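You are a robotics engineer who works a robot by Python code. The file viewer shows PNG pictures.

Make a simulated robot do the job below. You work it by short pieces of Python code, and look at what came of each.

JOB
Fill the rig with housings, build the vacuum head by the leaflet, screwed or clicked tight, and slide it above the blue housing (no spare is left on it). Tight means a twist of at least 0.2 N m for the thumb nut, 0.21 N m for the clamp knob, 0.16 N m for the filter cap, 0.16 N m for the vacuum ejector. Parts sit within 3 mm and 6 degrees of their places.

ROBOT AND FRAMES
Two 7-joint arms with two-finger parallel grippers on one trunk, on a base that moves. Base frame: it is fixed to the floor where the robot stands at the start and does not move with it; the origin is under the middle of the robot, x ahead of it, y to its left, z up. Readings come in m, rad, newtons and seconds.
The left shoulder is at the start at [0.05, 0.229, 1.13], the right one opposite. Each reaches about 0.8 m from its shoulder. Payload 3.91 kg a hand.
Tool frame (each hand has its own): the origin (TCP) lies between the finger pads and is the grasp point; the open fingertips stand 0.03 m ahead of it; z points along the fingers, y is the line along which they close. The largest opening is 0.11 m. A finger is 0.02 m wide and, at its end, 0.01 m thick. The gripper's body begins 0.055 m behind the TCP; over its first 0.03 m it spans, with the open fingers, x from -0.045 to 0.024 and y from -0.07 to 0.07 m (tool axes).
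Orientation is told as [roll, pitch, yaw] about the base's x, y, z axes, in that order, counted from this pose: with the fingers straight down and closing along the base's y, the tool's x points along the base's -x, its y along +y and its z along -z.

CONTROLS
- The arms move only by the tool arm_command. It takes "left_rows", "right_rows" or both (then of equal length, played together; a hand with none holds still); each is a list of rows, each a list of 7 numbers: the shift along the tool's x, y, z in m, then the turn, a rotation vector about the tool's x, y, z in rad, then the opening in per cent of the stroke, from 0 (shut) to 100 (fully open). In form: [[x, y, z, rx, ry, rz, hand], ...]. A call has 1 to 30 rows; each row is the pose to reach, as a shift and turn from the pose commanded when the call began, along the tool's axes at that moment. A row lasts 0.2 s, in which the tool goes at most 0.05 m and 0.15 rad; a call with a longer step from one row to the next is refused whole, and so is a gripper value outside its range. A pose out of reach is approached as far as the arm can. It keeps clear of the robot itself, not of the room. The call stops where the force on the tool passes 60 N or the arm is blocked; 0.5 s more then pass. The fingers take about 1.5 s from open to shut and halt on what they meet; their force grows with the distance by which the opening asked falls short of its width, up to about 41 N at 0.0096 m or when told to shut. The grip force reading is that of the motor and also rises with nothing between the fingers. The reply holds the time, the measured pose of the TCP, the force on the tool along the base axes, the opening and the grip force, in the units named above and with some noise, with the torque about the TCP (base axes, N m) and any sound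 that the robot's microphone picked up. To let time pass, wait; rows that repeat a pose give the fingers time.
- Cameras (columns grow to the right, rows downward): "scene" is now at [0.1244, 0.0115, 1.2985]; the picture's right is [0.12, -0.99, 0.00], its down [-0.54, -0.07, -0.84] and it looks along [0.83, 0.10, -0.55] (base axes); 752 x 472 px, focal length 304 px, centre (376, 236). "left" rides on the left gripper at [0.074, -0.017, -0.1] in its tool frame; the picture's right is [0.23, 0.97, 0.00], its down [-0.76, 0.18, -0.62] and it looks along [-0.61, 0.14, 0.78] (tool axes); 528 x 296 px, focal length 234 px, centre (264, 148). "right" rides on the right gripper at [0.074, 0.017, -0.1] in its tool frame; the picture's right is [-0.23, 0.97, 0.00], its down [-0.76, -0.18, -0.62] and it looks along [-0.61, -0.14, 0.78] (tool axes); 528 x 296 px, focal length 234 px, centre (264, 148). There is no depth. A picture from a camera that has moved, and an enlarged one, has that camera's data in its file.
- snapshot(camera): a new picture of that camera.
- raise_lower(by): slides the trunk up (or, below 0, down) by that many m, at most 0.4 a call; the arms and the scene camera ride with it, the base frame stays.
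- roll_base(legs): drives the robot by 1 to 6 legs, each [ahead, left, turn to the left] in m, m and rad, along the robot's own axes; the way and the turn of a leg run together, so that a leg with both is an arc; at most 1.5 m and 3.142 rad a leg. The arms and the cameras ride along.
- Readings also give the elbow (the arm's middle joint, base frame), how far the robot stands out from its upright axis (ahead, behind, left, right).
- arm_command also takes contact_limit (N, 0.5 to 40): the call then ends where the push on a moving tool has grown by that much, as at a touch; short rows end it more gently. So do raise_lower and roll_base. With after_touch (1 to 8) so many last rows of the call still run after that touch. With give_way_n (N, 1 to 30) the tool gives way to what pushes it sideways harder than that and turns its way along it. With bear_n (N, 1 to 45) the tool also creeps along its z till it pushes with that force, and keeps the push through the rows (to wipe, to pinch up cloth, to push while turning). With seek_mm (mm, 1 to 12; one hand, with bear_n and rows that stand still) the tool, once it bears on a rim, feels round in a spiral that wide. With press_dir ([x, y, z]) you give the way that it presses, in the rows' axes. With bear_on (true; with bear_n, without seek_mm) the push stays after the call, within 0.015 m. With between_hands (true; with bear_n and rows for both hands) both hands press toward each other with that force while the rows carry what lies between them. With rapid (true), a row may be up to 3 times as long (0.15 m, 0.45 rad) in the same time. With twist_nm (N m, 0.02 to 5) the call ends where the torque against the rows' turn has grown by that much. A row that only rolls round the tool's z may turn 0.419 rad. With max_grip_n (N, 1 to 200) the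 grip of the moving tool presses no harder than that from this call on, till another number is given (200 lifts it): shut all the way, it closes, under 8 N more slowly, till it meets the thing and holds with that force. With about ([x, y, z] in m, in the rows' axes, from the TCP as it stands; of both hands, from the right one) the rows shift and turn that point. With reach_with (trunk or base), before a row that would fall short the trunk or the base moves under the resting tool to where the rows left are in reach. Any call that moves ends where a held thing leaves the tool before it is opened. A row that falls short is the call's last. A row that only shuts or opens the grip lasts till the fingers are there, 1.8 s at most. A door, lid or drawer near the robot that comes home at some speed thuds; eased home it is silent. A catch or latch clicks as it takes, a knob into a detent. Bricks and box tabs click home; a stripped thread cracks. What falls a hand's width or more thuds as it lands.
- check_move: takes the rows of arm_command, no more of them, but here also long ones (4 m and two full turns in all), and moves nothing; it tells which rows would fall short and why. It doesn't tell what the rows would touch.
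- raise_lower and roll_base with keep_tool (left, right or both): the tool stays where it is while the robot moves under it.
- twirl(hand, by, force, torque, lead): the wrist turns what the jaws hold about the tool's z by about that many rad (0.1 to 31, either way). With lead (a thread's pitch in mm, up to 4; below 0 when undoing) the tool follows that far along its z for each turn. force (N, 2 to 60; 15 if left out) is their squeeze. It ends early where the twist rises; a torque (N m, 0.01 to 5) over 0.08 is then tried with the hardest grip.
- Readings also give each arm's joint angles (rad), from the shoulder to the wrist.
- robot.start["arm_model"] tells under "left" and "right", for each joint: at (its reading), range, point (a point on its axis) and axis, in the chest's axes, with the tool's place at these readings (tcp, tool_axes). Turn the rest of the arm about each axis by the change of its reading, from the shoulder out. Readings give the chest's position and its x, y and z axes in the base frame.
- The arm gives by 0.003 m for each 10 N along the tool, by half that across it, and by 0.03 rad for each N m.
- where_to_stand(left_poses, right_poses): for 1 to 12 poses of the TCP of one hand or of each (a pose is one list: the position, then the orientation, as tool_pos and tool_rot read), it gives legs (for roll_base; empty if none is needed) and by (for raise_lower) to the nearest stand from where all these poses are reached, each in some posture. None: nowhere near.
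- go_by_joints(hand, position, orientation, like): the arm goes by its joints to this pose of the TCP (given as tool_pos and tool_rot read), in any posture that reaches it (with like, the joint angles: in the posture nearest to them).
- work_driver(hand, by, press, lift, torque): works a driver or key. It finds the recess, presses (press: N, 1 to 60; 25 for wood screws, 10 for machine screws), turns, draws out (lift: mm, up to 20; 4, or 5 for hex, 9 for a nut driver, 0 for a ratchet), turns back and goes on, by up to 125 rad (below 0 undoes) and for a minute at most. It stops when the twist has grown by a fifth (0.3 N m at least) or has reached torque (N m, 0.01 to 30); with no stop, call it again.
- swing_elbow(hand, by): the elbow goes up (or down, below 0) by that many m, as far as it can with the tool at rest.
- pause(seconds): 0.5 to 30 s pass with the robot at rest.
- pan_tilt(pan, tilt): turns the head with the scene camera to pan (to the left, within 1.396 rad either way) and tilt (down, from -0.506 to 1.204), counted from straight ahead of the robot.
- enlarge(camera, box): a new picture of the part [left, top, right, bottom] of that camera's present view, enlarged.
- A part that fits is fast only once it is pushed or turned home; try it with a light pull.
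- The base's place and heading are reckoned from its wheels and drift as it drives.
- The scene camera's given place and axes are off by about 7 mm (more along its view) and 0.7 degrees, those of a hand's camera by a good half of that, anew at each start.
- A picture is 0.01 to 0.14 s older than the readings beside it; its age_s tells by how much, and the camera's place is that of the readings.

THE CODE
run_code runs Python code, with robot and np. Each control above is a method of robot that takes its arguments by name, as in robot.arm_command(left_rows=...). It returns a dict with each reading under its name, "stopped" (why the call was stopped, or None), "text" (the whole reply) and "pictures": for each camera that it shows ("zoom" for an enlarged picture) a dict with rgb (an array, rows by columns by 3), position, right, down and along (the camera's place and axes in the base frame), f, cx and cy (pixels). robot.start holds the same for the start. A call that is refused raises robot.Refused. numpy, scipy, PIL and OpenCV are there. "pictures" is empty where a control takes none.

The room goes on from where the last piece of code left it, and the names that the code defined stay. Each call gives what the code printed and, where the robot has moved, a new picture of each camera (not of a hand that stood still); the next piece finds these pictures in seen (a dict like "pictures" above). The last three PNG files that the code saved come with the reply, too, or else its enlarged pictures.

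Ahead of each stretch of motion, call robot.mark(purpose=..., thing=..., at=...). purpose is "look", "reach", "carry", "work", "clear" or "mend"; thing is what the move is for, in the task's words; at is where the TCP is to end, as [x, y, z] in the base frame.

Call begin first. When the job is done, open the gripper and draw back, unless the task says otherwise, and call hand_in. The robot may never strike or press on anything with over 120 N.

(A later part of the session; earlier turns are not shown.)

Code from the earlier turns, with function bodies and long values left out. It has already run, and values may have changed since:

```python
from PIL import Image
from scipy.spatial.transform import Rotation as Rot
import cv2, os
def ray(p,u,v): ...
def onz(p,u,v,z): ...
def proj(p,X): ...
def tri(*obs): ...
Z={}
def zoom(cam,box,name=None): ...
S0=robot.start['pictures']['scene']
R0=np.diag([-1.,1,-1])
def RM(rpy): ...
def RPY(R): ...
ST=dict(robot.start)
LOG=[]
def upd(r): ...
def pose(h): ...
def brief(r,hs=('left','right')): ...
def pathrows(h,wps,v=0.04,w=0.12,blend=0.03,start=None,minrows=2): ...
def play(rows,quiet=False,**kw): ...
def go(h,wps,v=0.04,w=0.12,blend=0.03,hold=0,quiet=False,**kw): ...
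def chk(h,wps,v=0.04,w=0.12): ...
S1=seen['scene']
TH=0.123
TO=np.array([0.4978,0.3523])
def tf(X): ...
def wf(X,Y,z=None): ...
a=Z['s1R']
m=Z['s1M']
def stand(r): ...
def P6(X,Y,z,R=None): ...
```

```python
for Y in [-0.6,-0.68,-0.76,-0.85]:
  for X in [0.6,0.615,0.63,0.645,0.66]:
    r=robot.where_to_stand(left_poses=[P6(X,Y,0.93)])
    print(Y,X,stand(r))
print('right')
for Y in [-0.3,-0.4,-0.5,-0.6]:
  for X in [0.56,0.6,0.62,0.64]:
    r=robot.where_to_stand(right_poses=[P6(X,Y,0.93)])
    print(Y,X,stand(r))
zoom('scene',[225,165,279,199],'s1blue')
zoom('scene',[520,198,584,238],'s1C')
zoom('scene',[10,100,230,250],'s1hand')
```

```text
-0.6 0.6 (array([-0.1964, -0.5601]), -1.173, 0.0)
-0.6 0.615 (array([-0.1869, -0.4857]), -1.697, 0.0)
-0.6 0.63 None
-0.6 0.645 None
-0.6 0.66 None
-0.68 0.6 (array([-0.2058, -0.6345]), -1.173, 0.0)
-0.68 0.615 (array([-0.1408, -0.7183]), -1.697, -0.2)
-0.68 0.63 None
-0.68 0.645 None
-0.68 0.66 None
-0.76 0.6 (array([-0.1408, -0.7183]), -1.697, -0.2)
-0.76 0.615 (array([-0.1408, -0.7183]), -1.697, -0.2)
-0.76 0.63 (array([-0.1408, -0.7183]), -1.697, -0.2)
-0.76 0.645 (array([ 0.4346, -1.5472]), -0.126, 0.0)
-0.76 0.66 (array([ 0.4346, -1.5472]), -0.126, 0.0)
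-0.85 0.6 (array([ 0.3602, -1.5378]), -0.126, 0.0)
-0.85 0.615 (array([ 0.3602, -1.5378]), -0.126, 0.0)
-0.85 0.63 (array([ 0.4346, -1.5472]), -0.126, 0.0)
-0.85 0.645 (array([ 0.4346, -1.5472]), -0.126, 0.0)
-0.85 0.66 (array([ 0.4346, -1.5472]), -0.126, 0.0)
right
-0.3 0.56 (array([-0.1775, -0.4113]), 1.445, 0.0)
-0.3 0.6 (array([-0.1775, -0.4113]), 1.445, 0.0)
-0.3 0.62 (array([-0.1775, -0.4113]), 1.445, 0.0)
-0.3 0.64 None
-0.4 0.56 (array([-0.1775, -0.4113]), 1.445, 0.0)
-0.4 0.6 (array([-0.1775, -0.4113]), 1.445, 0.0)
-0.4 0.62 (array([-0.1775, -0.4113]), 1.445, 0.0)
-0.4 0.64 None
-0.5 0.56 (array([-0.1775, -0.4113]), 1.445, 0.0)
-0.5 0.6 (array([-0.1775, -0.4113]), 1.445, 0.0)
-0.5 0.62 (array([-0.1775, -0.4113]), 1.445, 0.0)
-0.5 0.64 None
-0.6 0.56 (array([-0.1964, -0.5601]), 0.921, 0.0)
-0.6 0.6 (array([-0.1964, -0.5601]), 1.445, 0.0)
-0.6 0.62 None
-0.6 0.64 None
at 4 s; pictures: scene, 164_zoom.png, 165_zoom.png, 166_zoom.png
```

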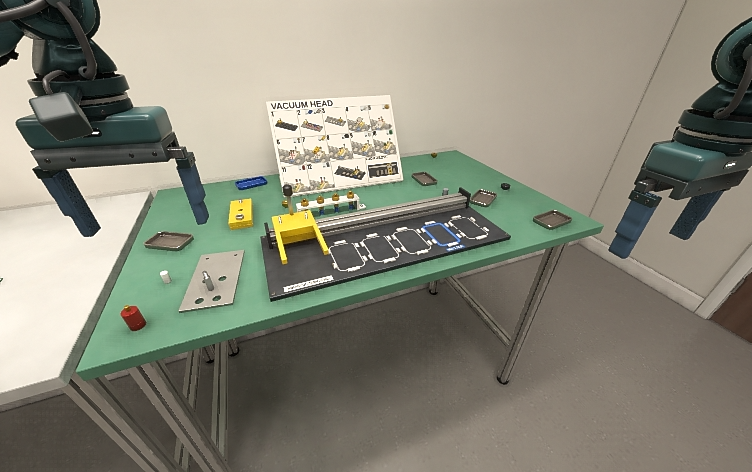

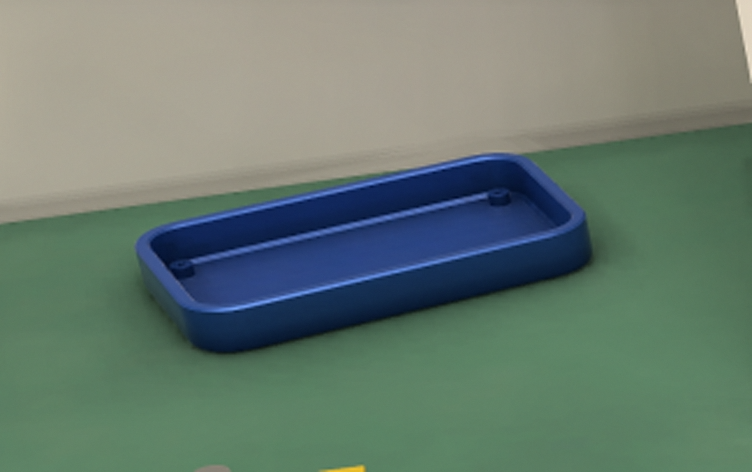

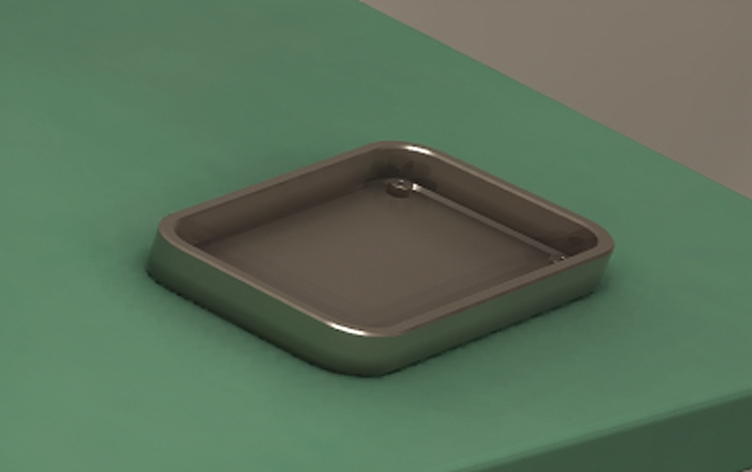

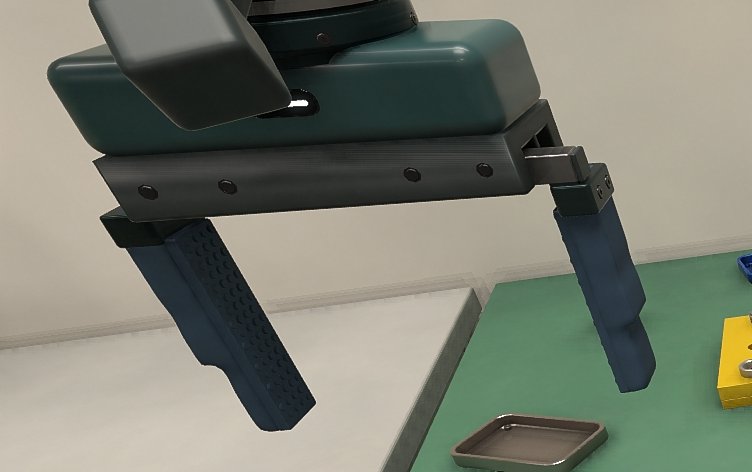

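```python
def projN(p,X):
    d=np.asarray(X,float)-np.array(p['position']); z=d@np.array(p['along'])
    return np.stack([p['cx']+p['f']*(d@np.array(p['right']))/z,p['cy']+p['f']*(d@np.array(p['down']))/z],-1)
def rect(p,c,z,half=0.07,n=560,grid=0.01):
    """top view in table axes (X up, Y left) about table point c"""
    t=np.linspace(half,-half,n); XX,YY=np.meshgrid(c[0]+t,c[1]+t,indexing='ij')
    W=np.stack([TO[0]+XX*np.cos(TH)-YY*np.sin(TH),TO[1]+XX*np.sin(TH)+YY*np.cos(TH),np.full_like(XX,z)],-1)
    uv=projN(p,W).astype(np.float32)-0.5
    im=cv2.remap(np.ascontiguousarray(p['rgb']),uv[...,0],uv[...,1],cv2.INTER_CUBIC)
    if grid:
        ov=im.copy()
        for g in np.arange(np.ceil((c[0]-half)/grid),np.floor((c[0]+half)/grid)+1)*grid:
            y=int(round((c[0]+half-g)/(2*half)*(n-1))); cv2.line(ov,(0,y),(n,y),(255,255,0),1); cv2.putText(im,'%.3f'%g,(2,y-2),0,0.35,(255,255,255),1)
        for k,g in enumerate(np.arange(np.ceil((c[1]-half)/grid),np.floor((c[1]+half)/grid)+1)*grid):
            x=int(round((c[1]+half-g)/(2*half)*(n-1))); cv2.line(ov,(x,0),(x,n),(255,255,0),1); cv2.putText(im,'%.3f'%g,(x-20,12+12*(k%2)),0,0.35,(255,255,255),1)
        im=cv2.addWeighted(im,0.78,ov,0.22,0)
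    return im
NS=[0]
def save(im,name='v'):
    NS[0]+=1; Image.fromarray(im).save('%s_%03d.png'%(name,NS[0]))
save(np.hstack([rect(Z['s1blue'],(0.648,-0.282),0.882),rect(Z['s1C'],(0.0825,-1.0465),0.882)]))
save(np.hstack([rect(Z['s1R'],(0.469,-0.86),0.882),rect(Z['s1R'],(0.26,-0.954),0.882)]))
save(np.hstack([rect(Z['s1hand'],(0.343,-0.079),0.882),rect(Z['s1R'],(0.126,-0.76),0.88,0.1)]))
```

```text
at 4 s; pictures: v_001.png, v_002.png, v_003.png
```

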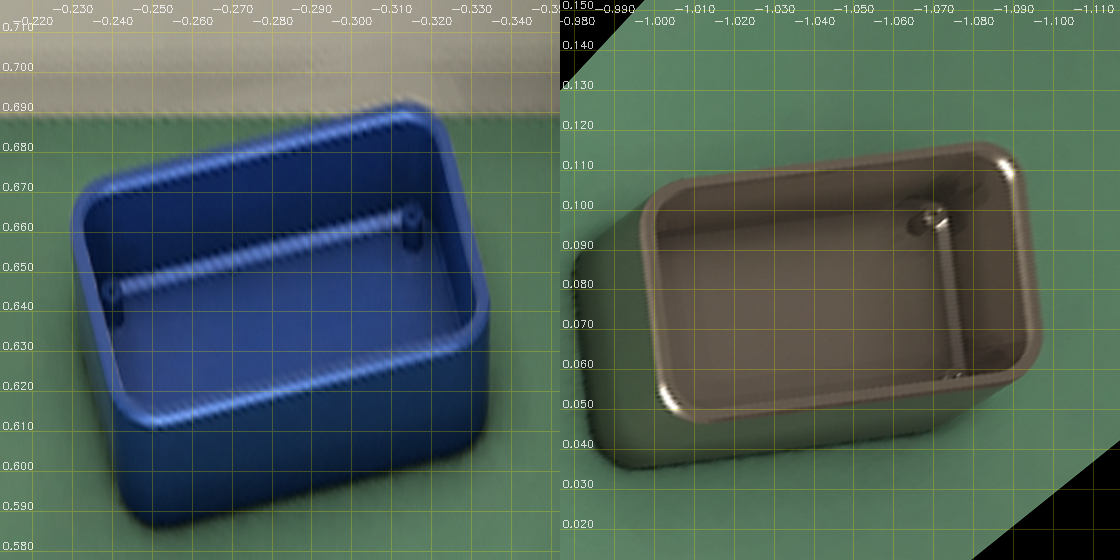

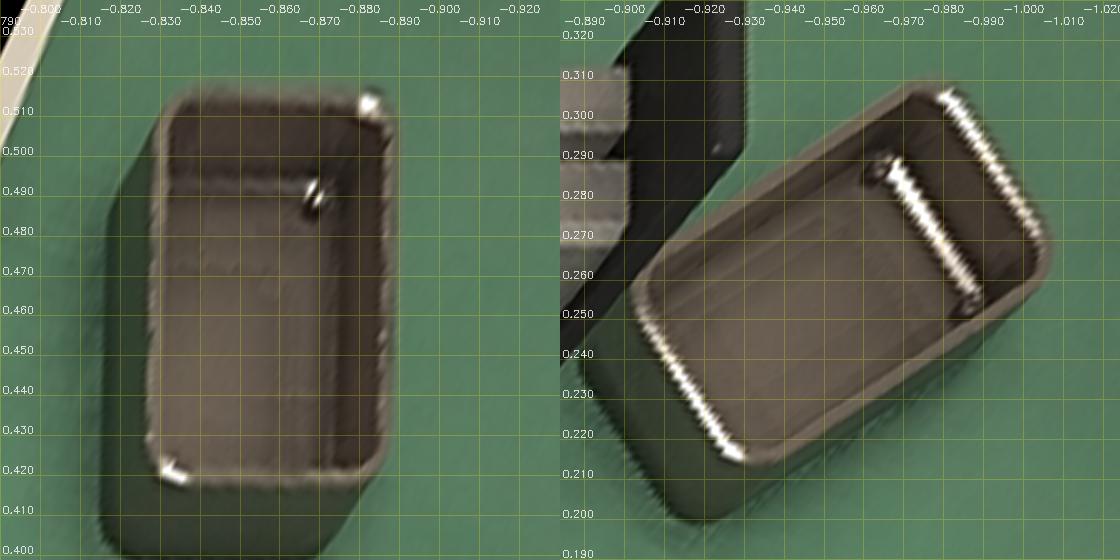

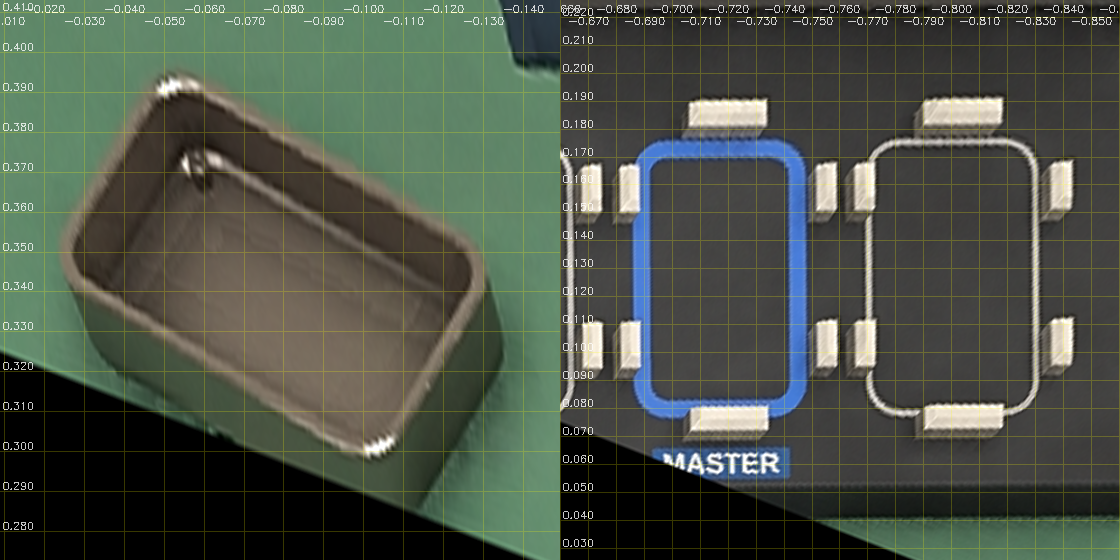

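```python
def basep():
    x,y,h=ST['robot x, y, heading']; return np.r_[tf([x,y]),h-TH]
def leg(a,b):
    d=np.array(b[:2])-np.array(a[:2]); h=a[2]; th=b[2]-a[2]
    loc=np.array([d[0]*np.cos(h)+d[1]*np.sin(h),-d[0]*np.sin(h)+d[1]*np.cos(h)])
    V=np.eye(2) if abs(th)<1e-6 else np.array([[np.sin(th),-(1-np.cos(th))],[1-np.cos(th),np.sin(th)]])/th
    w=np.linalg.solve(V,loc); return [float(w[0]),float(w[1]),float(th)]
def arcpts(a,l,n=8):
    out=[]
    for s in np.linspace(0,1,n+1)[1:]:
        th=l[2]*s; V=np.eye(2) if abs(th)<1e-6 else np.array([[np.sin(th),-(1-np.cos(th))],[1-np.cos(th),np.sin(th)]])/th
        loc=V@(np.array(l[:2])*s); h=a[2]
        out.append([a[0]+loc[0]*np.cos(h)-loc[1]*np.sin(h),a[1]+loc[0]*np.sin(h)+loc[1]*np.cos(h),h+th])
    return np.array(out)
def drive(*stands,**kw):
    a=basep(); legs=[]
    for b in stands: legs.append(leg(a,b)); a=b
    r=upd(robot.roll_base(legs=legs,**kw)); brief(r); print('base',basep(),ST['stands out']); return r
b=(-0.29,-0.35,-1.55)
print(leg(basep(),b)); print(arcpts(basep(),leg(basep(),b)))
robot.mark(purpose='reach',thing='blue housing',at=[float(x) for x in wf(0.651,-0.282,0.902)])
r=drive(b)
r=upd(robot.pan_tilt(pan=1.2,tilt=1.1))
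```

```text
[0.23117099628385843, 0.15866693590578448, -1.424]
[[-0.5077 -0.2765 -0.304 ]
 [-0.4735 -0.2693 -0.482 ]
 [-0.4385 -0.2682 -0.66  ]
 [-0.4039 -0.2734 -0.838 ]
 [-0.3707 -0.2845 -1.016 ]
 [-0.34   -0.3014 -1.194 ]
 [-0.3129 -0.3235 -1.372 ]
 [-0.29   -0.35   -1.55  ]]
t 7.6 stopped: None
  left [0.4644, -0.5124, 1.1241] [0.0, -0.001, -1.475] F [-0.7, -0.4, -0.1] M [0.03, 0.0, 0.03] gap 0.1099 g 0.1 q [1.986, 0.559, -1.613, 1.414, -1.246, 1.799, -2.255]
  right [-0.1679, -0.4331, 1.0904] [0.001, 0.002, -1.358] F [-1.0, -0.6, -0.6] M [0.02, -0.02, 0.01] gap 0.1101 g 0.1 q [1.878, 1.459, -1.414, 1.778, -1.431, 2.018, -2.908]
  >> cut short: leg 1
base [-0.2878 -0.3521 -1.596 ] [0.547, 0.295, 0.44, 0.592]
at 10 s; pictures: scene, right, left
```

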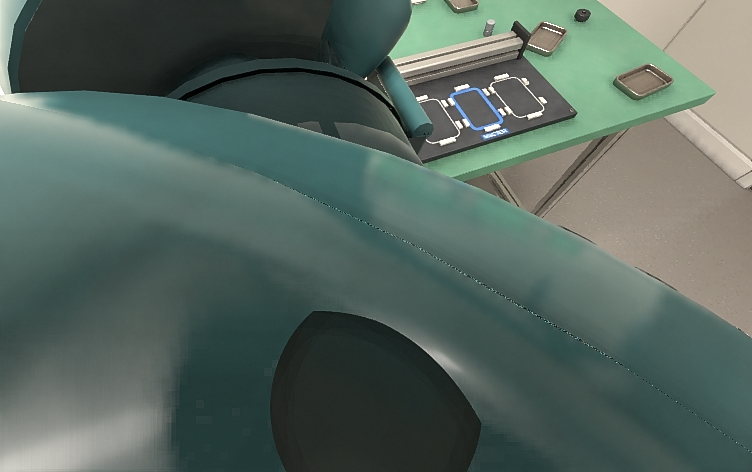

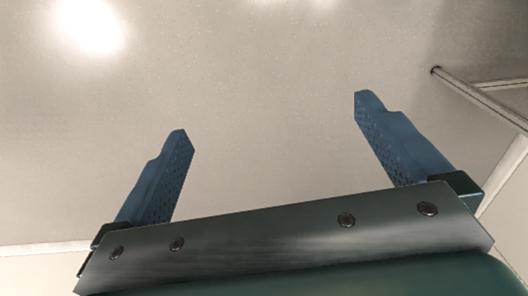

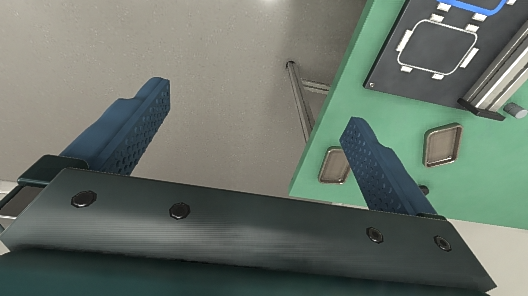

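```python
print(LOG[-2]['text']); print(LOG[-1]['robot x, y, heading'])
S2=seen['scene']; L2=seen['left']
for n,(p,u,v,z) in dict(corner_nr=(S2,716,93,.87),edge=(S2,455,171,.87),rig_nr=(S2,577,113,.88),greyC=(S2,643,77,.882),nest4=(S2,475,108,.88),
   Lcorner=(L2,292,197,.87),Lrig=(L2,364,87,.88),Ledge=(L2,372,0,.87)).items():
    print(n,tf(onz(p,u,v,z)))
for hd in [-0.126-0.0,]:
  for Y in [-0.28,-0.2]:
    for X in [0.56,0.6,0.62,0.635,0.65,0.665,0.68]:
        r=robot.where_to_stand(left_poses=[P6(X,Y,0.93)])
        print(Y,X,stand(r))
```

```text
t: 7.6
left_tool_pos: [0.4644, -0.5124, 1.1241]
left_tool_rot: [0.0, -0.001, -1.475]
left_ft_force: [-0.7, -0.4, -0.1]
left_moment: [0.03, 0.0, 0.03]
left_finger_gap: 0.1099
left_grasp_force: 0.1
left_joint angles: [1.986, 0.559, -1.613, 1.414, -1.246, 1.799, -2.255]
left_elbow: [0.6613, -0.2933, 1.2421]
right_tool_pos: [-0.1679, -0.4331, 1.0904]
right_tool_rot: [0.001, 0.002, -1.358]
right_ft_force: [-1.0, -0.6, -0.6]
right_moment: [0.02, -0.02, 0.01]
right_finger_gap: 0.1101
right_grasp_force: 0.1
right_joint angles: [1.878, 1.459, -1.414, 1.778, -1.431, 2.018, -2.908]
right_elbow: [-0.2669, -0.1819, 1.1482]
trunk travel left (down, up): [-0.35, 0.153]
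robot x, y, heading: [0.2554, -0.0324, -1.473]
stands out: [0.547, 0.295, 0.44, 0.592]
chest position: [0.2563, -0.0292, 1.1292]
chest axes: [[0.0938, -0.9956, -0.0004], [0.9956, 0.0938, 0.0003], [-0.0003, -0.0004, 1.0]]
head pan, tilt: [-0.25, 0.579]
cut short: leg 1
[0.2553, -0.0321, -1.473]
corner_nr [-0.0147 -1.186 ]
edge [ 0.0138 -0.6433]
rig_nr [ 0.0368 -0.8973]
greyC [ 0.0643 -1.0731]
nest4 [ 0.1168 -0.7395]
Lcorner [-0.0039 -1.1842]
Lrig [ 0.0294 -0.8969]
Ledge [-0.01   -0.7886]
-0.28 0.56 (array([-0.1379, -0.3555]), -1.596, -0.2)
-0.28 0.6 (array([-0.1379, -0.3555]), -1.596, -0.2)
-0.28 0.62 (array([-0.1379, -0.3555]), -1.596, -0.2)
-0.28 0.635 None
-0.28 0.65 None
-0.28 0.665 None
-0.28 0.68 None
-0.2 0.56 (array([-0.2091, -0.2037]), -1.596, 0.0)
-0.2 0.6 (array([-0.2091, -0.2037]), -1.334, 0.0)
-0.2 0.62 None
-0.2 0.635 None
-0.2 0.65 None
-0.2 0.665 None
-0.2 0.68 None
at 10 s; pictures: scene
```

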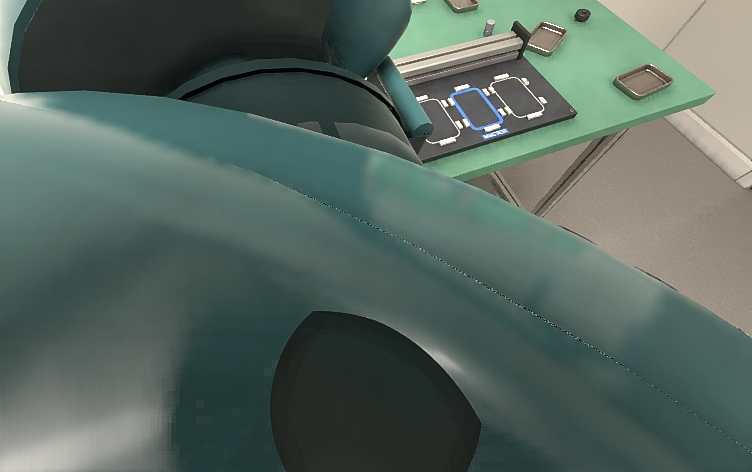

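```python
def camR(p): return np.array([p['right'],p['down'],p['along']]).T
def cam_in_tool(p,st,h):
    Rt=RM(st[h+'_tool_rot']); return Rt.T@(np.array(p['position'])-np.array(st[h+'_tool_pos'])),Rt.T@camR(p)
for p,st in [(robot.start['pictures']['left'],robot.start),(L2,ST)]:
    t,R=cam_in_tool(p,st,'left'); print(t,Rot.from_matrix(R).as_rotvec())
for p,st in [(robot.start['pictures']['right'],robot.start),(seen['right'],ST)]:
    t,R=cam_in_tool(p,st,'right'); print(t,Rot.from_matrix(R).as_rotvec())
print(S2['position'],S2['along'],L2['f'])
zoom('scene',[410,10,600,150],'s2')
zoom('left',[352,0,528,110],'l2')
Image.fromarray(Z['s1R']['rgb']).save('s1R.png')
save(np.hstack([rect(Z['s2'],(0.11,-0.8),0.88,0.11),rect(Z['l2'],(0.11,-0.8),0.88,0.11)]))
```

```text
[ 0.0749 -0.0171 -0.0999] [-0.5661 -0.4525  1.2871]
[ 0.0737 -0.0176 -0.1015] [-0.5646 -0.4503  1.2855]
[ 0.0732  0.0167 -0.1014] [-0.4799 -0.6026  1.7219]
[ 0.0734  0.0178 -0.0987] [-0.4799 -0.602   1.7248]
[ 0.3234 -0.0776  1.2552] [ 0.4374 -0.1237 -0.8907] 234.3
at 10 s; pictures: s1R.png, v_004.png
```

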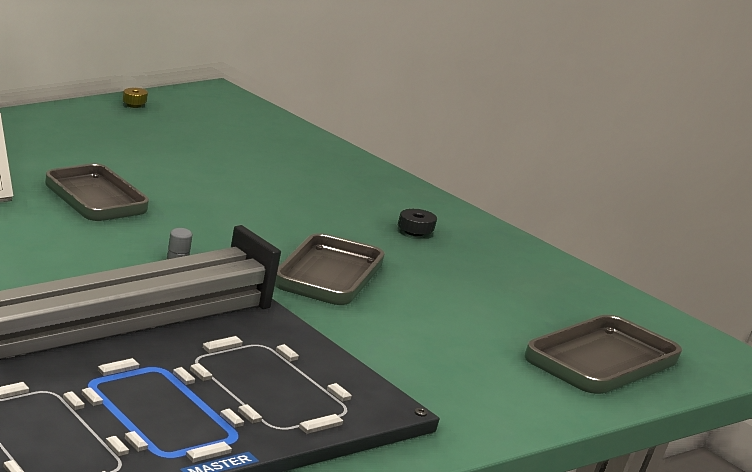

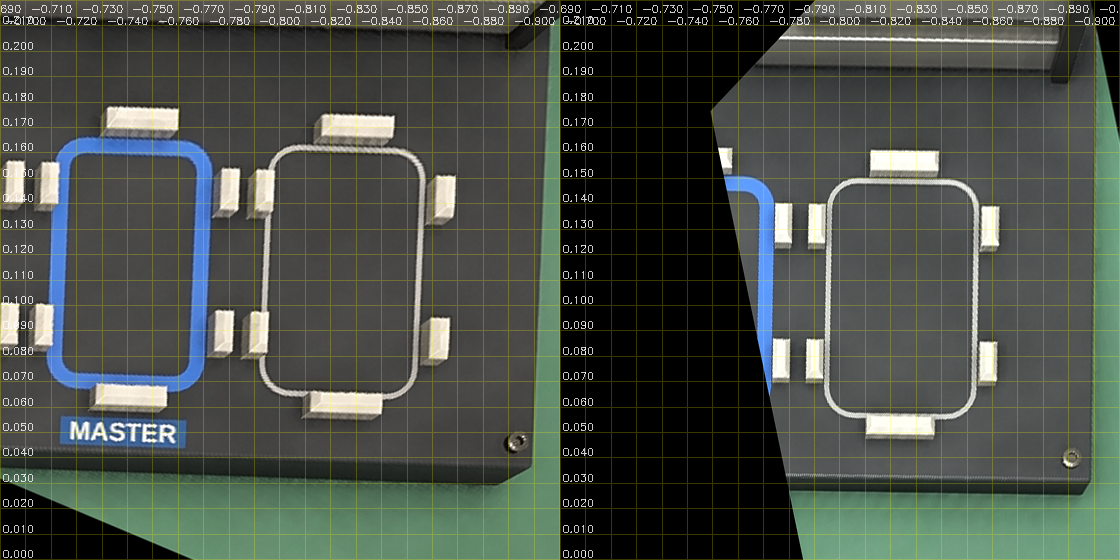

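```python
print(L2['position'],L2['along'],L2['right'],ST['left_tool_pos'],ST['left_tool_rot'])
zoom('left',[50,66,226,176],'lfA')
zoom('left',[300,106,476,216],'lfB')
print({k:(v if k!='rgb' else v.shape) for k,v in Z['lfA'].items()})
```

```text
[ 0.4415 -0.4393  1.2247] [ 0.1979 -0.5902 -0.7826] [ 0.9472  0.3207 -0.0025] [0.4661, -0.5111, 1.1233] [0.0, -0.001, -1.475]
{'position': array([ 0.4415, -0.4393,  1.2247]), 'right': array([ 0.9472,  0.3207, -0.0025]), 'down': array([ 0.2525, -0.7408,  0.6226]), 'along': array([ 0.1979, -0.5902, -0.7826]), 'f': 630.5, 'cx': 603.1, 'cy': 220.7, 'age_s': 0.051, 'rgb': (296, 528, 3)}
at 10 s; pictures: 188_zoom.png, 189_zoom.png
```

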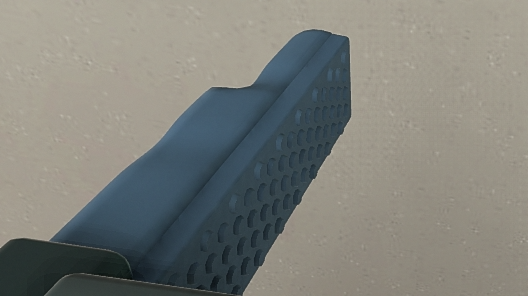

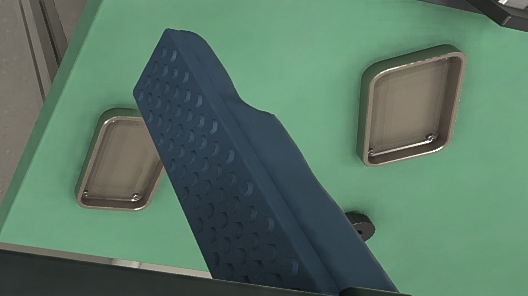

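```python
def nomR(right,along):
    a=np.array(along,float);a/=np.linalg.norm(a); r=np.array(right,float); r-=a*(r@a); r/=np.linalg.norm(r); return np.array([r,np.cross(a,r),a]).T
# nominal mount: camera looks at a point of the tool axis
def lookat(t,zt):
    a=np.array([0,0,zt])-np.array(t); a/=np.linalg.norm(a); r=np.cross([0,0,1.],a); r/=np.linalg.norm(r); r*=np.sign(r[1]); return np.array([r,np.cross(a,r),a]).T
print(lookat([0.074,-0.017,-0.1],-0.004).T)
for p,st in [(robot.start['pictures']['left'],robot.start),(L2,ST)]: print(cam_in_tool(p,st,'left')[1].T)
print(cam_in_tool(robot.start['pictures']['right'],robot.start,'right')[1].T)
def intool(p,t,R): return dict(p,position=np.array(t),right=R[:,0],down=R[:,1],along=R[:,2])
Rl=nomR([0.2312,0.9729,0],[-0.6075,0.1440,0.7812])
for nm,s in [('lfA',-1),('lfB',1)]:
    q=intool(Z[nm],[0.074,-0.0175,-0.1],Rl)
    print(nm,projN(q,[[0.01,s*0.055,0.03],[-0.01,s*0.055,0.03],[0.01,s*0.055,-0.02],[-0.01,s*0.055,-0.02]]))
a=zoom('left',[124,70,212,119],'lA6'); b=zoom('left',[318,110,406,159],'lB6')
c=zoom('right',[130,122,218,171],'rA6'); d=zoom('right',[326,84,414,133],'rB6')
save(np.vstack([np.hstack([a['rgb'],b['rgb']]),np.hstack([c['rgb'],d['rgb']])]))
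print(a['f'],a['cx'],a['cy'])
```

```text
[[ 0.2239  0.9746 -0.    ]
 [-0.7644  0.1756 -0.6203]
 [-0.6046  0.1389  0.7843]]
[[ 0.2267  0.974   0.0023]
 [-0.7612  0.1786 -0.6235]
 [-0.6077  0.1396  0.7819]]
[[ 0.2286  0.9735  0.0023]
 [-0.7622  0.1805 -0.6218]
 [-0.6056  0.1405  0.7832]]
[[-0.2255  0.9742 -0.0006]
 [-0.7613 -0.1766 -0.6239]
 [-0.608  -0.1402  0.7815]]
lfA [[363.8801  37.2305]
 [363.8373 117.4907]
 [266.4317 167.6359]
 [277.3236 262.2362]]
lfB [[163.4608  31.8176]
 [128.2166  96.6563]
 [244.8309 179.481 ]
 [190.5066 250.2769]]
1405.8 840.0 469.0
at 10 s; pictures: v_005.png
```

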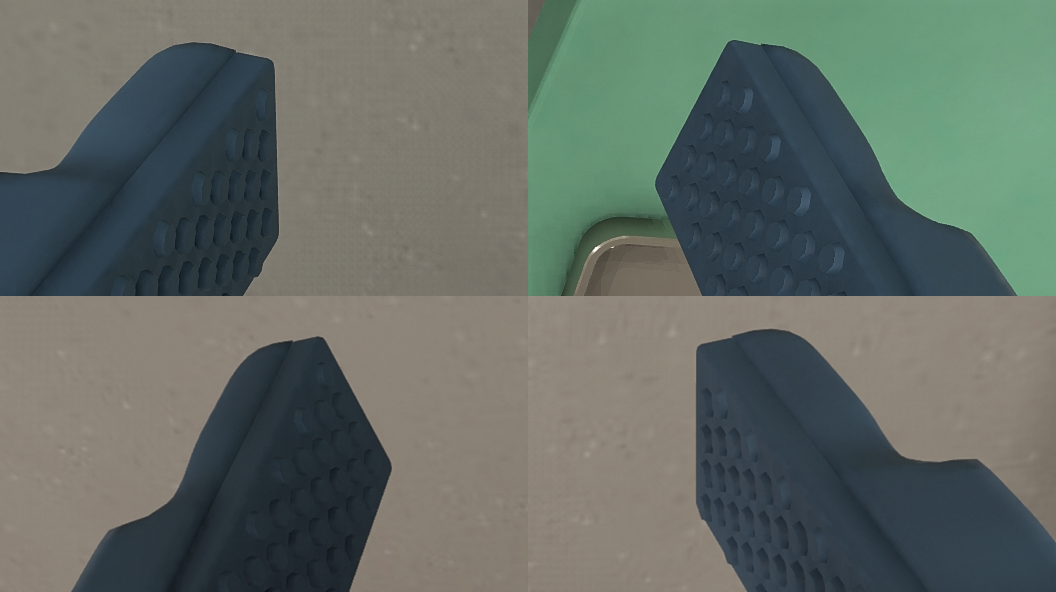

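```python
from scipy.optimize import least_squares
NOM={'left':(np.array([0.074,-0.0172,-0.1]),lookat([0.074,-0.0172,-0.1],-0.005)),'right':(np.array([0.074,0.0172,-0.1]),lookat([0.074,0.0172,-0.1],-0.005))}
CAL={'left':np.zeros(6),'right':np.zeros(6),'scene':np.zeros(6)}
def cal(p,cam,c=None):
    c=CAL[cam] if c is None else c
    R=camR(p); U,_,Vt=np.linalg.svd(R); R=U@Vt
    R2=R@Rot.from_rotvec(c[3:]).as_matrix()
    return dict(p,position=np.array(p['position'])+R@c[:3],right=R2[:,0],down=R2[:,1],along=R2[:,2])
def tcam(p,h,c=None): return cal(intool(p,*NOM[h]),h,c)
FOBS={'left':[('lA6',-1,1,274,60),('lA6',-1,-1,278.5,238),('lB6',1,1,203,39),('lB6',1,-1,127,184)],
      'right':[('rA6',-1,1,322,40),('rA6',-1,-1,392,172),('rB6',1,1,169,50),('rB6',1,-1,169,214)]}
FLINE={'left':[('lfA',-1,-1,243,293),('lfB',1,-1,212,276)],'right':[]}
def fres(h,c,w=0.01):
    res=[]
    for nm,s,sx,u,v in FOBS[h]: res+=list((projN(tcam(Z[nm],h,c),[sx*w,s*0.055,0.03])-[u,v])/2.0)
    return res
for h in ['left','right']:
    f=lambda x: np.r_[fres(h,x[:6],x[6]),x[:3]/0.004,x[3:6]/0.005,(x[6]-0.01)/0.001]
    s=least_squares(f,np.r_[np.zeros(6),0.01],x_scale=1e-3); print(h,s.x,s.fun); CAL[h]=s.x[:6]
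    q=tcam(Z['lA6'],h); print(q['position'])
zoom('scene',[600,40,725,118],'s2C')
save(np.hstack([rect(cal(Z['l2'],'left'),(0.11,-0.8),0.88,0.11),rect(cal(Z['l2'],'left'),(0.11,-0.8),0.87,0.11)]))
Image.fromarray(Z['s2']['rgb']).save('s2.png');Image.fromarray(Z['l2']['rgb']).save('l2.png')
```

```text
left [ 0.001  -0.0004  0.0048 -0.0008 -0.0015  0.0093  0.0096] [-0.0381 -0.3983  0.2673 -0.2364  0.0055  0.4694 -0.2417  0.2297  0.2583 -0.1087  1.1951 -0.1691 -0.2913  1.8637 -0.3957]
[ 0.0717 -0.0156 -0.096 ]
right [-0.0023 -0.0058 -0.0041  0.0026 -0.0015  0.0061  0.0097] [-0.5397 -0.4059  0.3728 -0.1769  0.1362  0.478   0.009  -0.0398 -0.5772 -1.4421 -1.036   0.5295 -0.2989  1.2101 -0.3156]
[ 0.0814  0.0166 -0.0996]
at 10 s; pictures: v_006.png, s2.png, l2.png
```

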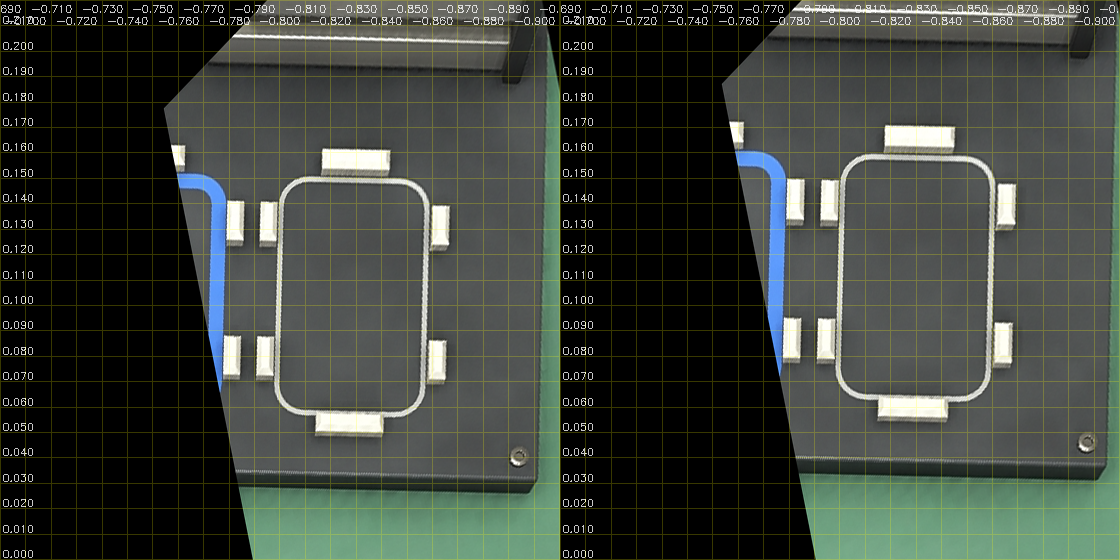

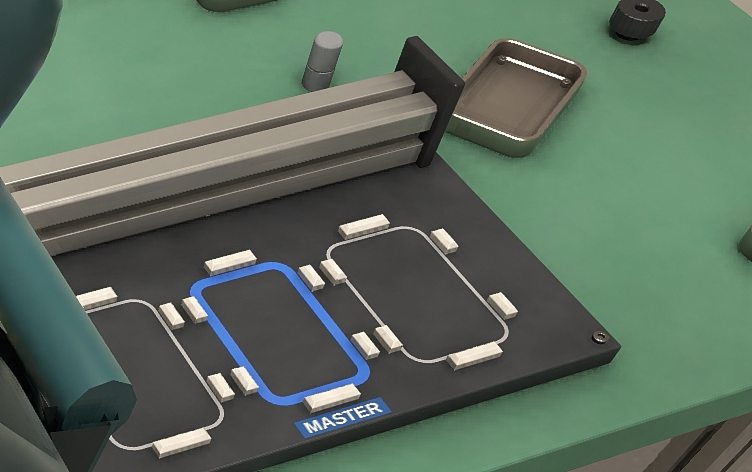

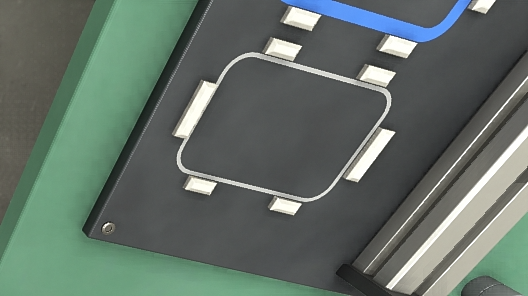

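```python
PIC={}   # name -> (cam, stand, pose group)
def reg(name,cam,stand,grp): PIC[name]=(cam,stand,grp)
Z['S0']=S0;Z['S1']=S1;Z['S2']=S2;Z['L2']=L2
for n,g in [('s0','a'),('S0','a'),('s1R','b'),('s1M','b'),('S1','b'),('s1blue','b'),('s1C','b')]: reg(n,'scene',0,g)
reg('l0','left',0,'c')
for n in ['s2','S2','s2C']: reg(n,'scene',1,'d')
for n in ['l2','lfB','L2']: reg(n,'left',1,'e')
OBS=[]
def ob(lm,**kw):
    for n,uv in kw.items(): OBS.append((lm,n,uv[0],uv[1],uv[2] if len(uv)>2 else 1.5))
ob('scrNL',s0=(643,332),l0=(72,49)); ob('scrFL',s0=(634,59),l0=(101.5,267),s1M=(206,339)); ob('scrNR',s1R=(421,411),s2=(600,336),l2=(109,228))
ob('rigNR',s1R=(438,419),s2=(621,346),l2=(89,237))
ob('p_nl',s0=(247,308),l0=(308,95));ob('p_nr',s0=(463,329),l0=(185,68));ob('p_fr',s0=(541,100),l0=(155,243),s1M=(115,401));ob('p_fl',s0=(364,86),l0=(254,259))
ob('p_h1',s0=(385,106),l0=(240.5,243));ob('p_h2',s0=(502,116),l0=(175,232),s1M=(73,423));ob('p_c1',s0=(330,284),l0=(262,108.5));ob('p_c2',s0=(400,291),l0=(221.5,101))
ob('p_stud',s0=(375,162),l0=(233,170,2));ob('filt',s0=(215.5,130),l0=(331.5,220));ob('ej',s0=(71,238,2),l0=(408,122))
ob('g5f',s1R=(222,342,2),s2=(364,223,2),l2=(372,156,2));ob('g5n',s1R=(323,422,2),s2=(475,353,2),l2=(192,109,2))
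ob('g5rf',s1R=(288,351,2),s2=(445,238,2),l2=(285,207,2));ob('g5rn',s1R=(340,390,2),s2=(504,303,2),l2=(200,186,2))
ob('knob',s1R=(418,214),s2=(639,7));ob('sil',s1R=(180,233),s2=(329,39))
ob('tNR',S1=(602,226,1),S2=(716,93,1),L2=(292,197,1.5)); ob('tNL',S0=(222,306,1),S1=(77,371,1))
PLANES=[['scrNL','scrFL','scrNR'],['p_nl','p_nr','p_fr','p_fl','p_h1','p_h2','p_c1','p_c2'],['g5f','g5n','g5rf','g5rn'],['tNR','tNL']]
STAND={0:np.array([TO[0],TO[1],TH]),1:np.array([TO[0],TO[1],TH])}
LM={}
def t2w(X,s):
    X=np.asarray(X,float);c,n=np.cos(s[2]),np.sin(s[2]); return np.stack([s[0]+X[...,0]*c-X[...,1]*n,s[1]+X[...,0]*n+X[...,1]*c,X[...,2]],-1)
def w2t(W,s):
    W=np.asarray(W,float);c,n=np.cos(s[2]),np.sin(s[2]);a=W[...,0]-s[0];b=W[...,1]-s[1]; return np.stack([a*c+b*n,-a*n+b*c,W[...,2]],-1)
EXTRA=[]
def BA(verbose=True,gs=(0.0004,0.001)):
    lms=sorted({o[0] for o in OBS}); sts=sorted({PIC[o[1]][1] for o in OBS}); grps=sorted({PIC[o[1]][2] for o in OBS}); cams=['scene','left','right']
    for l in lms:
        if l not in LM:
            o=[o for o in OBS if o[0]==l][0]; LM[l]=w2t(onz(cal(Z[o[1]],PIC[o[1]][0]),o[2],o[3],0.88),STAND[PIC[o[1]][1]])
    x0=np.r_[np.concatenate([CAL[c] for c in cams]),np.concatenate([STAND[s] for s in sts]),np.concatenate([LM[l] for l in lms]),np.zeros(6*len(grps)),0.0097]
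    def un(x):
        i=18; C={c:x[6*k:6*k+6] for k,c in enumerate(cams)}; S={s:x[i+3*k:i+3*k+3] for k,s in enumerate(sts)}; i+=3*len(sts)
        L={l:x[i+3*k:i+3*k+3] for k,l in enumerate(lms)}; i+=3*len(lms); G={g:x[i+6*k:i+6*k+6] for k,g in enumerate(grps)}
        return C,S,L,G
    names=sorted({o[1] for o in OBS}); by={n:[o for o in OBS if o[1]==n] for n in names}
    uv={n:np.array([o[2:5] for o in by[n]]) for n in names}
    def f(x):
        C,S,L,G=un(x); r=[]
        for n in names:
            cam,st,g=PIC[n]; q=cal(Z[n],cam,C[cam]+G[g])
            r.append(((projN(q,t2w(np.array([L[o[0]] for o in by[n]]),S[st]))-uv[n][:,:2])/uv[n][:,2:]).ravel())
        for h in ['left','right']: r+=[fres(h,C[h],x[-1]),C[h][:3]/0.004,C[h][3:]/0.006]
        r+=[C['scene'][:3]/0.007,C['scene'][3:]/0.01,[(x[-1]-0.01)/0.001]]
        for g in grps: r+=[G[g][:3]/gs[0],G[g][3:]/gs[1]]
        for pl in PLANES:
            z=np.array([L[l][2] for l in pl if l in L]); r.append((z-z.mean())/0.0002)
        # gauge: the rig's near screws define the table axes
        r.append([(L['scrNL'][0]-0.06)/1e-4,(L['scrNL'][1]+0.30)/1e-4,(L['scrNR'][0]-0.06)/1e-4])
        for e in EXTRA: r.append(e(C,S,L))
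        return np.concatenate([np.atleast_1d(a) for a in r])
    s=least_squares(f,x0,x_scale=1e-3,loss='soft_l1',f_scale=2,max_nfev=40)
    C,S,L,G=un(s.x); CAL.update({k:v.copy() for k,v in C.items()}); STAND.update({k:v.copy() for k,v in S.items()}); LM.update({k:v.copy() for k,v in L.items()})
    sd=np.sqrt(np.diag(np.linalg.pinv(s.jac.T@s.jac))); Cs,Ss,Ls,Gs=un(sd)
    i=0
    for n in names:
        k=len(by[n]); rr=s.fun[i:i+2*k].reshape(-1,2); i+=2*k
        for o,e in zip(by[n],rr):
            if np.abs(e).max()>2.5: print('  outlier',o[0],n,e)
    if verbose:
        print('cost',s.cost,'w',s.x[-1])
        for c in cams: print(c,C[c],'+-',Cs[c])
        for k in sts: print('stand',k,S[k],Ss[k])
    return Ls,G
Ls,G=BA()
for l in LM: print(l,LM[l],Ls[l])
```

```text
cost 15.933965235178567 w 0.00962663595112835
scene [ 0.0054  0.0058  0.0103 -0.0058 -0.0059 -0.0103] +- [0.0031 0.0032 0.0017 0.0047 0.0041 0.0029]
left [ 0.0008  0.      0.0048  0.0025 -0.0004  0.0111] +- [0.0008 0.0008 0.0003 0.0051 0.0046 0.0019]
right [-0.0022 -0.0056 -0.0041  0.0036 -0.0019  0.0062] +- [0.001  0.0009 0.0003 0.006  0.0057 0.0022]
stand 0 [0.4965 0.3484 0.145 ] [0.0026 0.0013 0.0053]
stand 1 [0.5152 0.3371 0.0956] [0.0074 0.0024 0.009 ]
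ej [ 0.0807 -0.0637  0.8964] [0.0037 0.0019 0.0041]
filt [ 0.192  -0.0959  0.8739] [0.0056 0.002  0.005 ]
g5f [ 0.181  -0.8097  0.8635] [0.002  0.0035 0.0021]
g5n [ 0.07   -0.8098  0.8635] [0.0016 0.003  0.0021]
g5rf [ 0.1535 -0.8457  0.8635] [0.0018 0.0036 0.0021]
g5rn [ 0.0975 -0.8457  0.8635] [0.0016 0.0033 0.0021]
knob [ 0.3163 -1.107   0.8566] [0.0193 0.0221 0.0125]
p_c1 [ 0.1021 -0.1626  0.8525] [0.0023 0.0011 0.0028]
p_c2 [ 0.0974 -0.1941  0.8525] [0.0022 0.0009 0.0028]
p_fl [ 0.264  -0.1561  0.8525] [0.0034 0.0015 0.0028]
p_fr [ 0.2491 -0.2506  0.8525] [0.0031 0.0012 0.0028]
p_h1 [ 0.2444 -0.1698  0.8525] [0.0032 0.0014 0.0028]
p_h2 [ 0.2351 -0.2308  0.8525] [0.003  0.0012 0.0028]
p_nl [ 0.087  -0.129   0.8525] [0.0023 0.0012 0.0028]
p_nr [ 0.0726 -0.2232  0.8525] [0.0021 0.0009 0.0028]
p_stud [ 0.1275 -0.1833  0.9008] [0.0041 0.0011 0.0039]
rigNR [ 0.0523 -0.8895  0.8587] [0.0015 0.0035 0.0025]
scrFL [ 0.2758 -0.2999  0.8616] [0.0022 0.0013 0.0021]
scrNL [ 0.06   -0.3     0.8616] [0.0001 0.0001 0.0021]
scrNR [ 0.06   -0.8807  0.8616] [0.0001 0.0033 0.0021]
sil [ 0.3286 -0.8688  0.8748] [0.0171 0.0135 0.0108]
tNL [0.0146 0.008  0.8437] [0.0075 0.0061 0.0076]
tNR [ 0.0156 -1.1922  0.8437] [0.006  0.0139 0.0076]
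at 10 s; pictures: none, as the robot has not moved
```

```python
ZT=0.849
def use(s):
    global TO,TH,CUR
    CUR=s; TO=STAND[s][:2].copy(); TH=float(STAND[s][2])
use(0)
a=cal(Z['s1R'],'scene');m=cal(Z['s1M'],'scene');c1=cal(S1,'scene');c0=cal(S0,'scene')
for n,(p,u,v,z) in dict(corner_fr=(a,223,78,0),corner_nr=(c1,602,226,0),corner_nl=(c1,77,371,0),corner_fl=(c0,296,170,0),nut2=(a,135,92,.012),greyA=(a,97,185,.012),greyB=(a,331,263,.012),greyC=(a,604,346,.012),knob=(a,418,215,.015),sil=(a,180,233,.03),
  nest5=(a,271,384,.01),nest4=(a,163,410,.01),blue=(m,146,80,.012),nut1=(m,310,175,.012),mani=(m,97,212,.02),cup1=(m,397,170,.05),cup4=(m,612,133,.05),handle=(m,316,100,.14),grey1=(c1,169,240,.012),
  nest1=(c1,346,256,.01),leaf_r=(c1,403,181,0),green=(c0,324,182,.015),blue0=(c0,372,174,.012),leaf_l=(c0,400,192,0),legL=(c0,303,458,-ZT),legR=(c1,502,382,-ZT),legRb=(c1,433,293,-ZT),legLb=(c1,235,354,-ZT)).items():
    print(n,tf(onz(p,u,v,ZT+z)))
save(np.hstack([rect(cal(Z['s1blue'],'scene'),(0.69,-0.28),ZT+0.012),rect(cal(Z['s1C'],'scene'),(0.09,-1.07),ZT+0.012)]))
use(1); print(basep())
for Y in [-0.28,-0.4]:
    for X in [0.6,0.62,0.635,0.65,0.665,0.68]:
        r=robot.where_to_stand(left_poses=[P6(X,Y,0.93)])
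        print(Y,X,stand(r))
```

```text
corner_fr [ 0.7204 -1.1835]
corner_nr [ 0.0088 -1.1747]
corner_nl [0.0105 0.0042]
corner_fl [0.7179 0.0072]
nut2 [ 0.6828 -1.0414]
greyA [ 0.4688 -0.8724]
greyB [ 0.2595 -0.9678]
greyC [ 0.0793 -1.063 ]
knob [ 0.3035 -1.0942]
sil [ 0.3199 -0.8622]
nest5 [ 0.1264 -0.8126]
nest4 [ 0.1256 -0.7269]
blue [ 0.6508 -0.2895]
nut1 [ 0.4513 -0.3796]
mani [ 0.4322 -0.2512]
cup1 [ 0.3614 -0.4235]
cup4 [ 0.3631 -0.5585]
handle [ 0.2723 -0.3769]
grey1 [ 0.3479 -0.0804]
nest1 [ 0.1262 -0.4697]
leaf_r [ 0.4904 -0.7974]
green [ 0.5676 -0.122 ]
blue0 [ 0.6472 -0.2879]
leaf_l [ 0.5185 -0.3814]
legL [ 0.0685 -0.0327]
legR [ 0.0793 -1.1374]
legRb [ 0.6805 -1.1426]
legLb [ 0.673  -0.0366]
[-0.294  -0.3427 -1.5686]
-0.28 0.6 (array([-0.144 , -0.3424]), -1.569, -0.2)
-0.28 0.62 (array([-0.144 , -0.3424]), -1.569, -0.2)
-0.28 0.635 None
-0.28 0.65 None
-0.28 0.665 None
-0.28 0.68 None
-0.4 0.6 (array([-0.144 , -0.3424]), -1.569, -0.2)
-0.4 0.62 (array([-0.144 , -0.3424]), -1.569, -0.2)
-0.4 0.635 None
-0.4 0.65 None
-0.4 0.665 None
-0.4 0.68 None
at 10 s; pictures: scene, v_007.png
```

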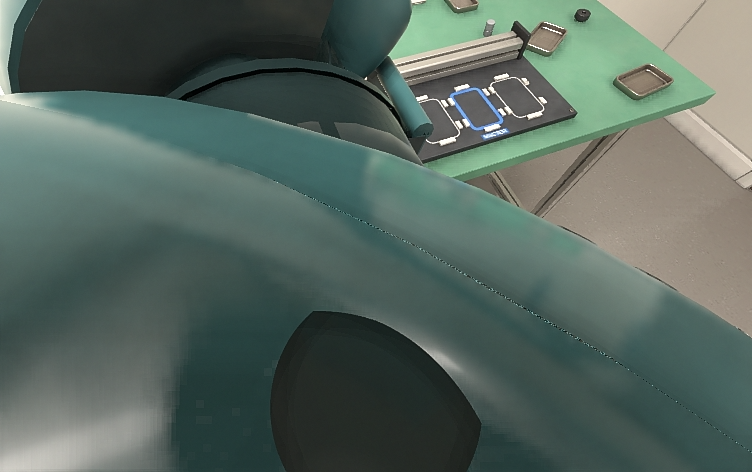

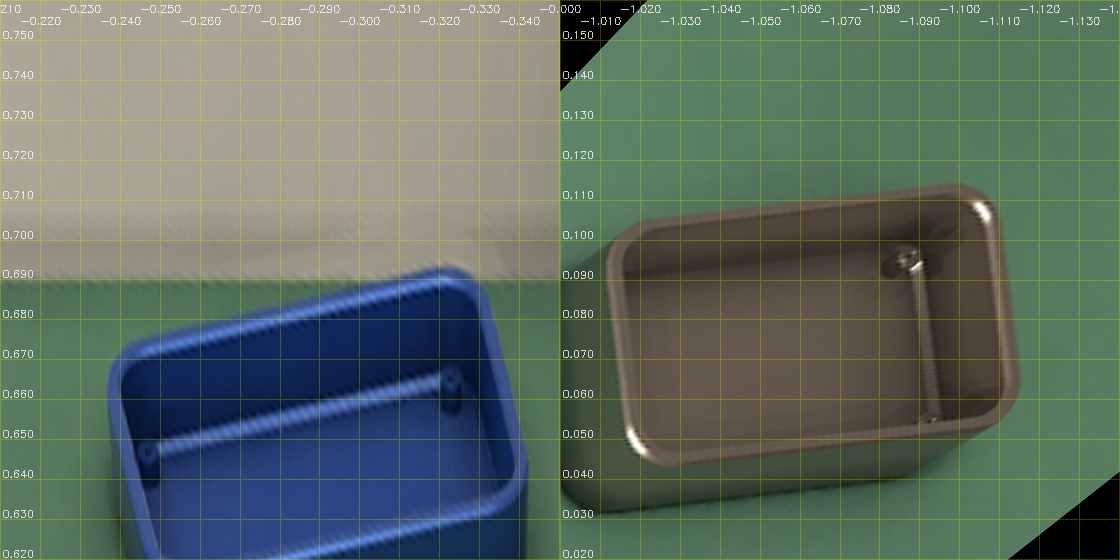

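```python
print(sorted(os.listdir('.'))[:60])
use(0)
c1=cal(S1,'scene')
# leaflet: bottom corners on the table, leaning rectangle
obsL=[(c0,400.5,192,'bl'),(c0,402,99.5,'tl'),(c0,531.5,101,'tr'),(c1,403,181,'br'),(c1,266,101,'tl'),(c1,389.5,95.5,'tr')]
def leafpts(x):
    X,Y,a,w,h,ln=x; u=np.array([np.sin(a),-np.cos(a),0]); n=np.array([np.cos(a),np.sin(a),0]); up=n*np.sin(ln)+np.array([0,0,np.cos(ln)]); b=np.array([X,Y,ZT+0.002])
    return dict(bl=b,br=b+w*u,tl=b+h*up,tr=b+w*u+h*up)
s=least_squares(lambda x:np.concatenate([projN(p,t2w(leafpts(x)[k],STAND[0]))-[u,v] for p,u,v,k in obsL]),[0.52,-0.38,0,0.42,0.3,0.3]); print(s.x,s.fun,leafpts(s.x))
save(cv2.resize(S1['rgb'][200:320,540:720],None,fx=4,fy=4,interpolation=cv2.INTER_CUBIC))
use(1)
def RT(yaw,pitch=0,roll=0): return Rot.from_euler('z',TH+yaw).as_matrix()@Rot.from_euler('xy',[roll,pitch]).as_matrix()@R0
def one(h,p,R,g=100):
    p0,Q0=pose(h); return [float(x) for x in list(Q0.T@(np.array(p)-p0))+list(Rot.from_matrix(Q0.T@R).as_rotvec())+[g]]
def chk2(h,wps):
    return robot.check_move(**{h+'_rows':[one(h,*w[:2]) for w in wps]})['text']
for X in [0.47,0.49,0.502,0.515]:
    print(X,chk2('left',[(wf(0.2,-0.55,1.08),RT(-1.4)),(wf(X-0.05,-0.29,1.0),RT(-1.318)),(wf(X,-0.29,0.881),RT(-1.318))]))
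```

```text
['.link', '.mark', '.new', '.shown', 'l2.png', 'now.json', 'pics', 'printed.txt', 's1R.png', 's2.png', 'v_001.png', 'v_002.png', 'v_003.png', 'v_004.png', 'v_005.png', 'v_006.png', 'v_007.png']
[ 0.5113 -0.3802 -0.052   0.4172  0.303   0.5334] [-0.6706  0.3939  0.3992  0.0215 -0.2357  0.1283 -0.0216 -0.4089  0.2476  0.2932  0.2141 -0.576 ] {'bl': array([ 0.5113, -0.3802,  0.851 ]), 'br': array([ 0.4896, -0.7968,  0.851 ]), 'tl': array([ 0.6651, -0.3882,  1.1119]), 'tr': array([ 0.6435, -0.8048,  1.1119])}
0.47 left hand would fall short: row 1, 2, 3 (row 1: joint 6 at its end (1 is at the shoulder); short by 0.134 m and 0.052 rad; another posture of the arm reaches the last pose; with reach_with the robot looks for a place from which the rows are in reach)
0.49 left hand would fall short: row 1, 2, 3 (row 1: joint 6 at its end (1 is at the shoulder); short by 0.134 m and 0.052 rad; another posture of the arm reaches the last pose; with reach_with the robot looks for a place from which the rows are in reach)
0.502 left hand would fall short: row 1, 2, 3 (row 1: joint 6 at its end (1 is at the shoulder); short by 0.134 m and 0.052 rad; another posture of the arm reaches the last pose; with reach_with the robot looks for a place from which the rows are in reach)
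0.515 left hand would fall short: row 1, 2, 3 (row 1: joint 6 at its end (1 is at the shoulder); short by 0.134 m and 0.052 rad; another posture of the arm reaches the last pose; with reach_with the robot looks for a place from which the rows are in reach)
at 10 s; pictures: scene, v_008.png
```

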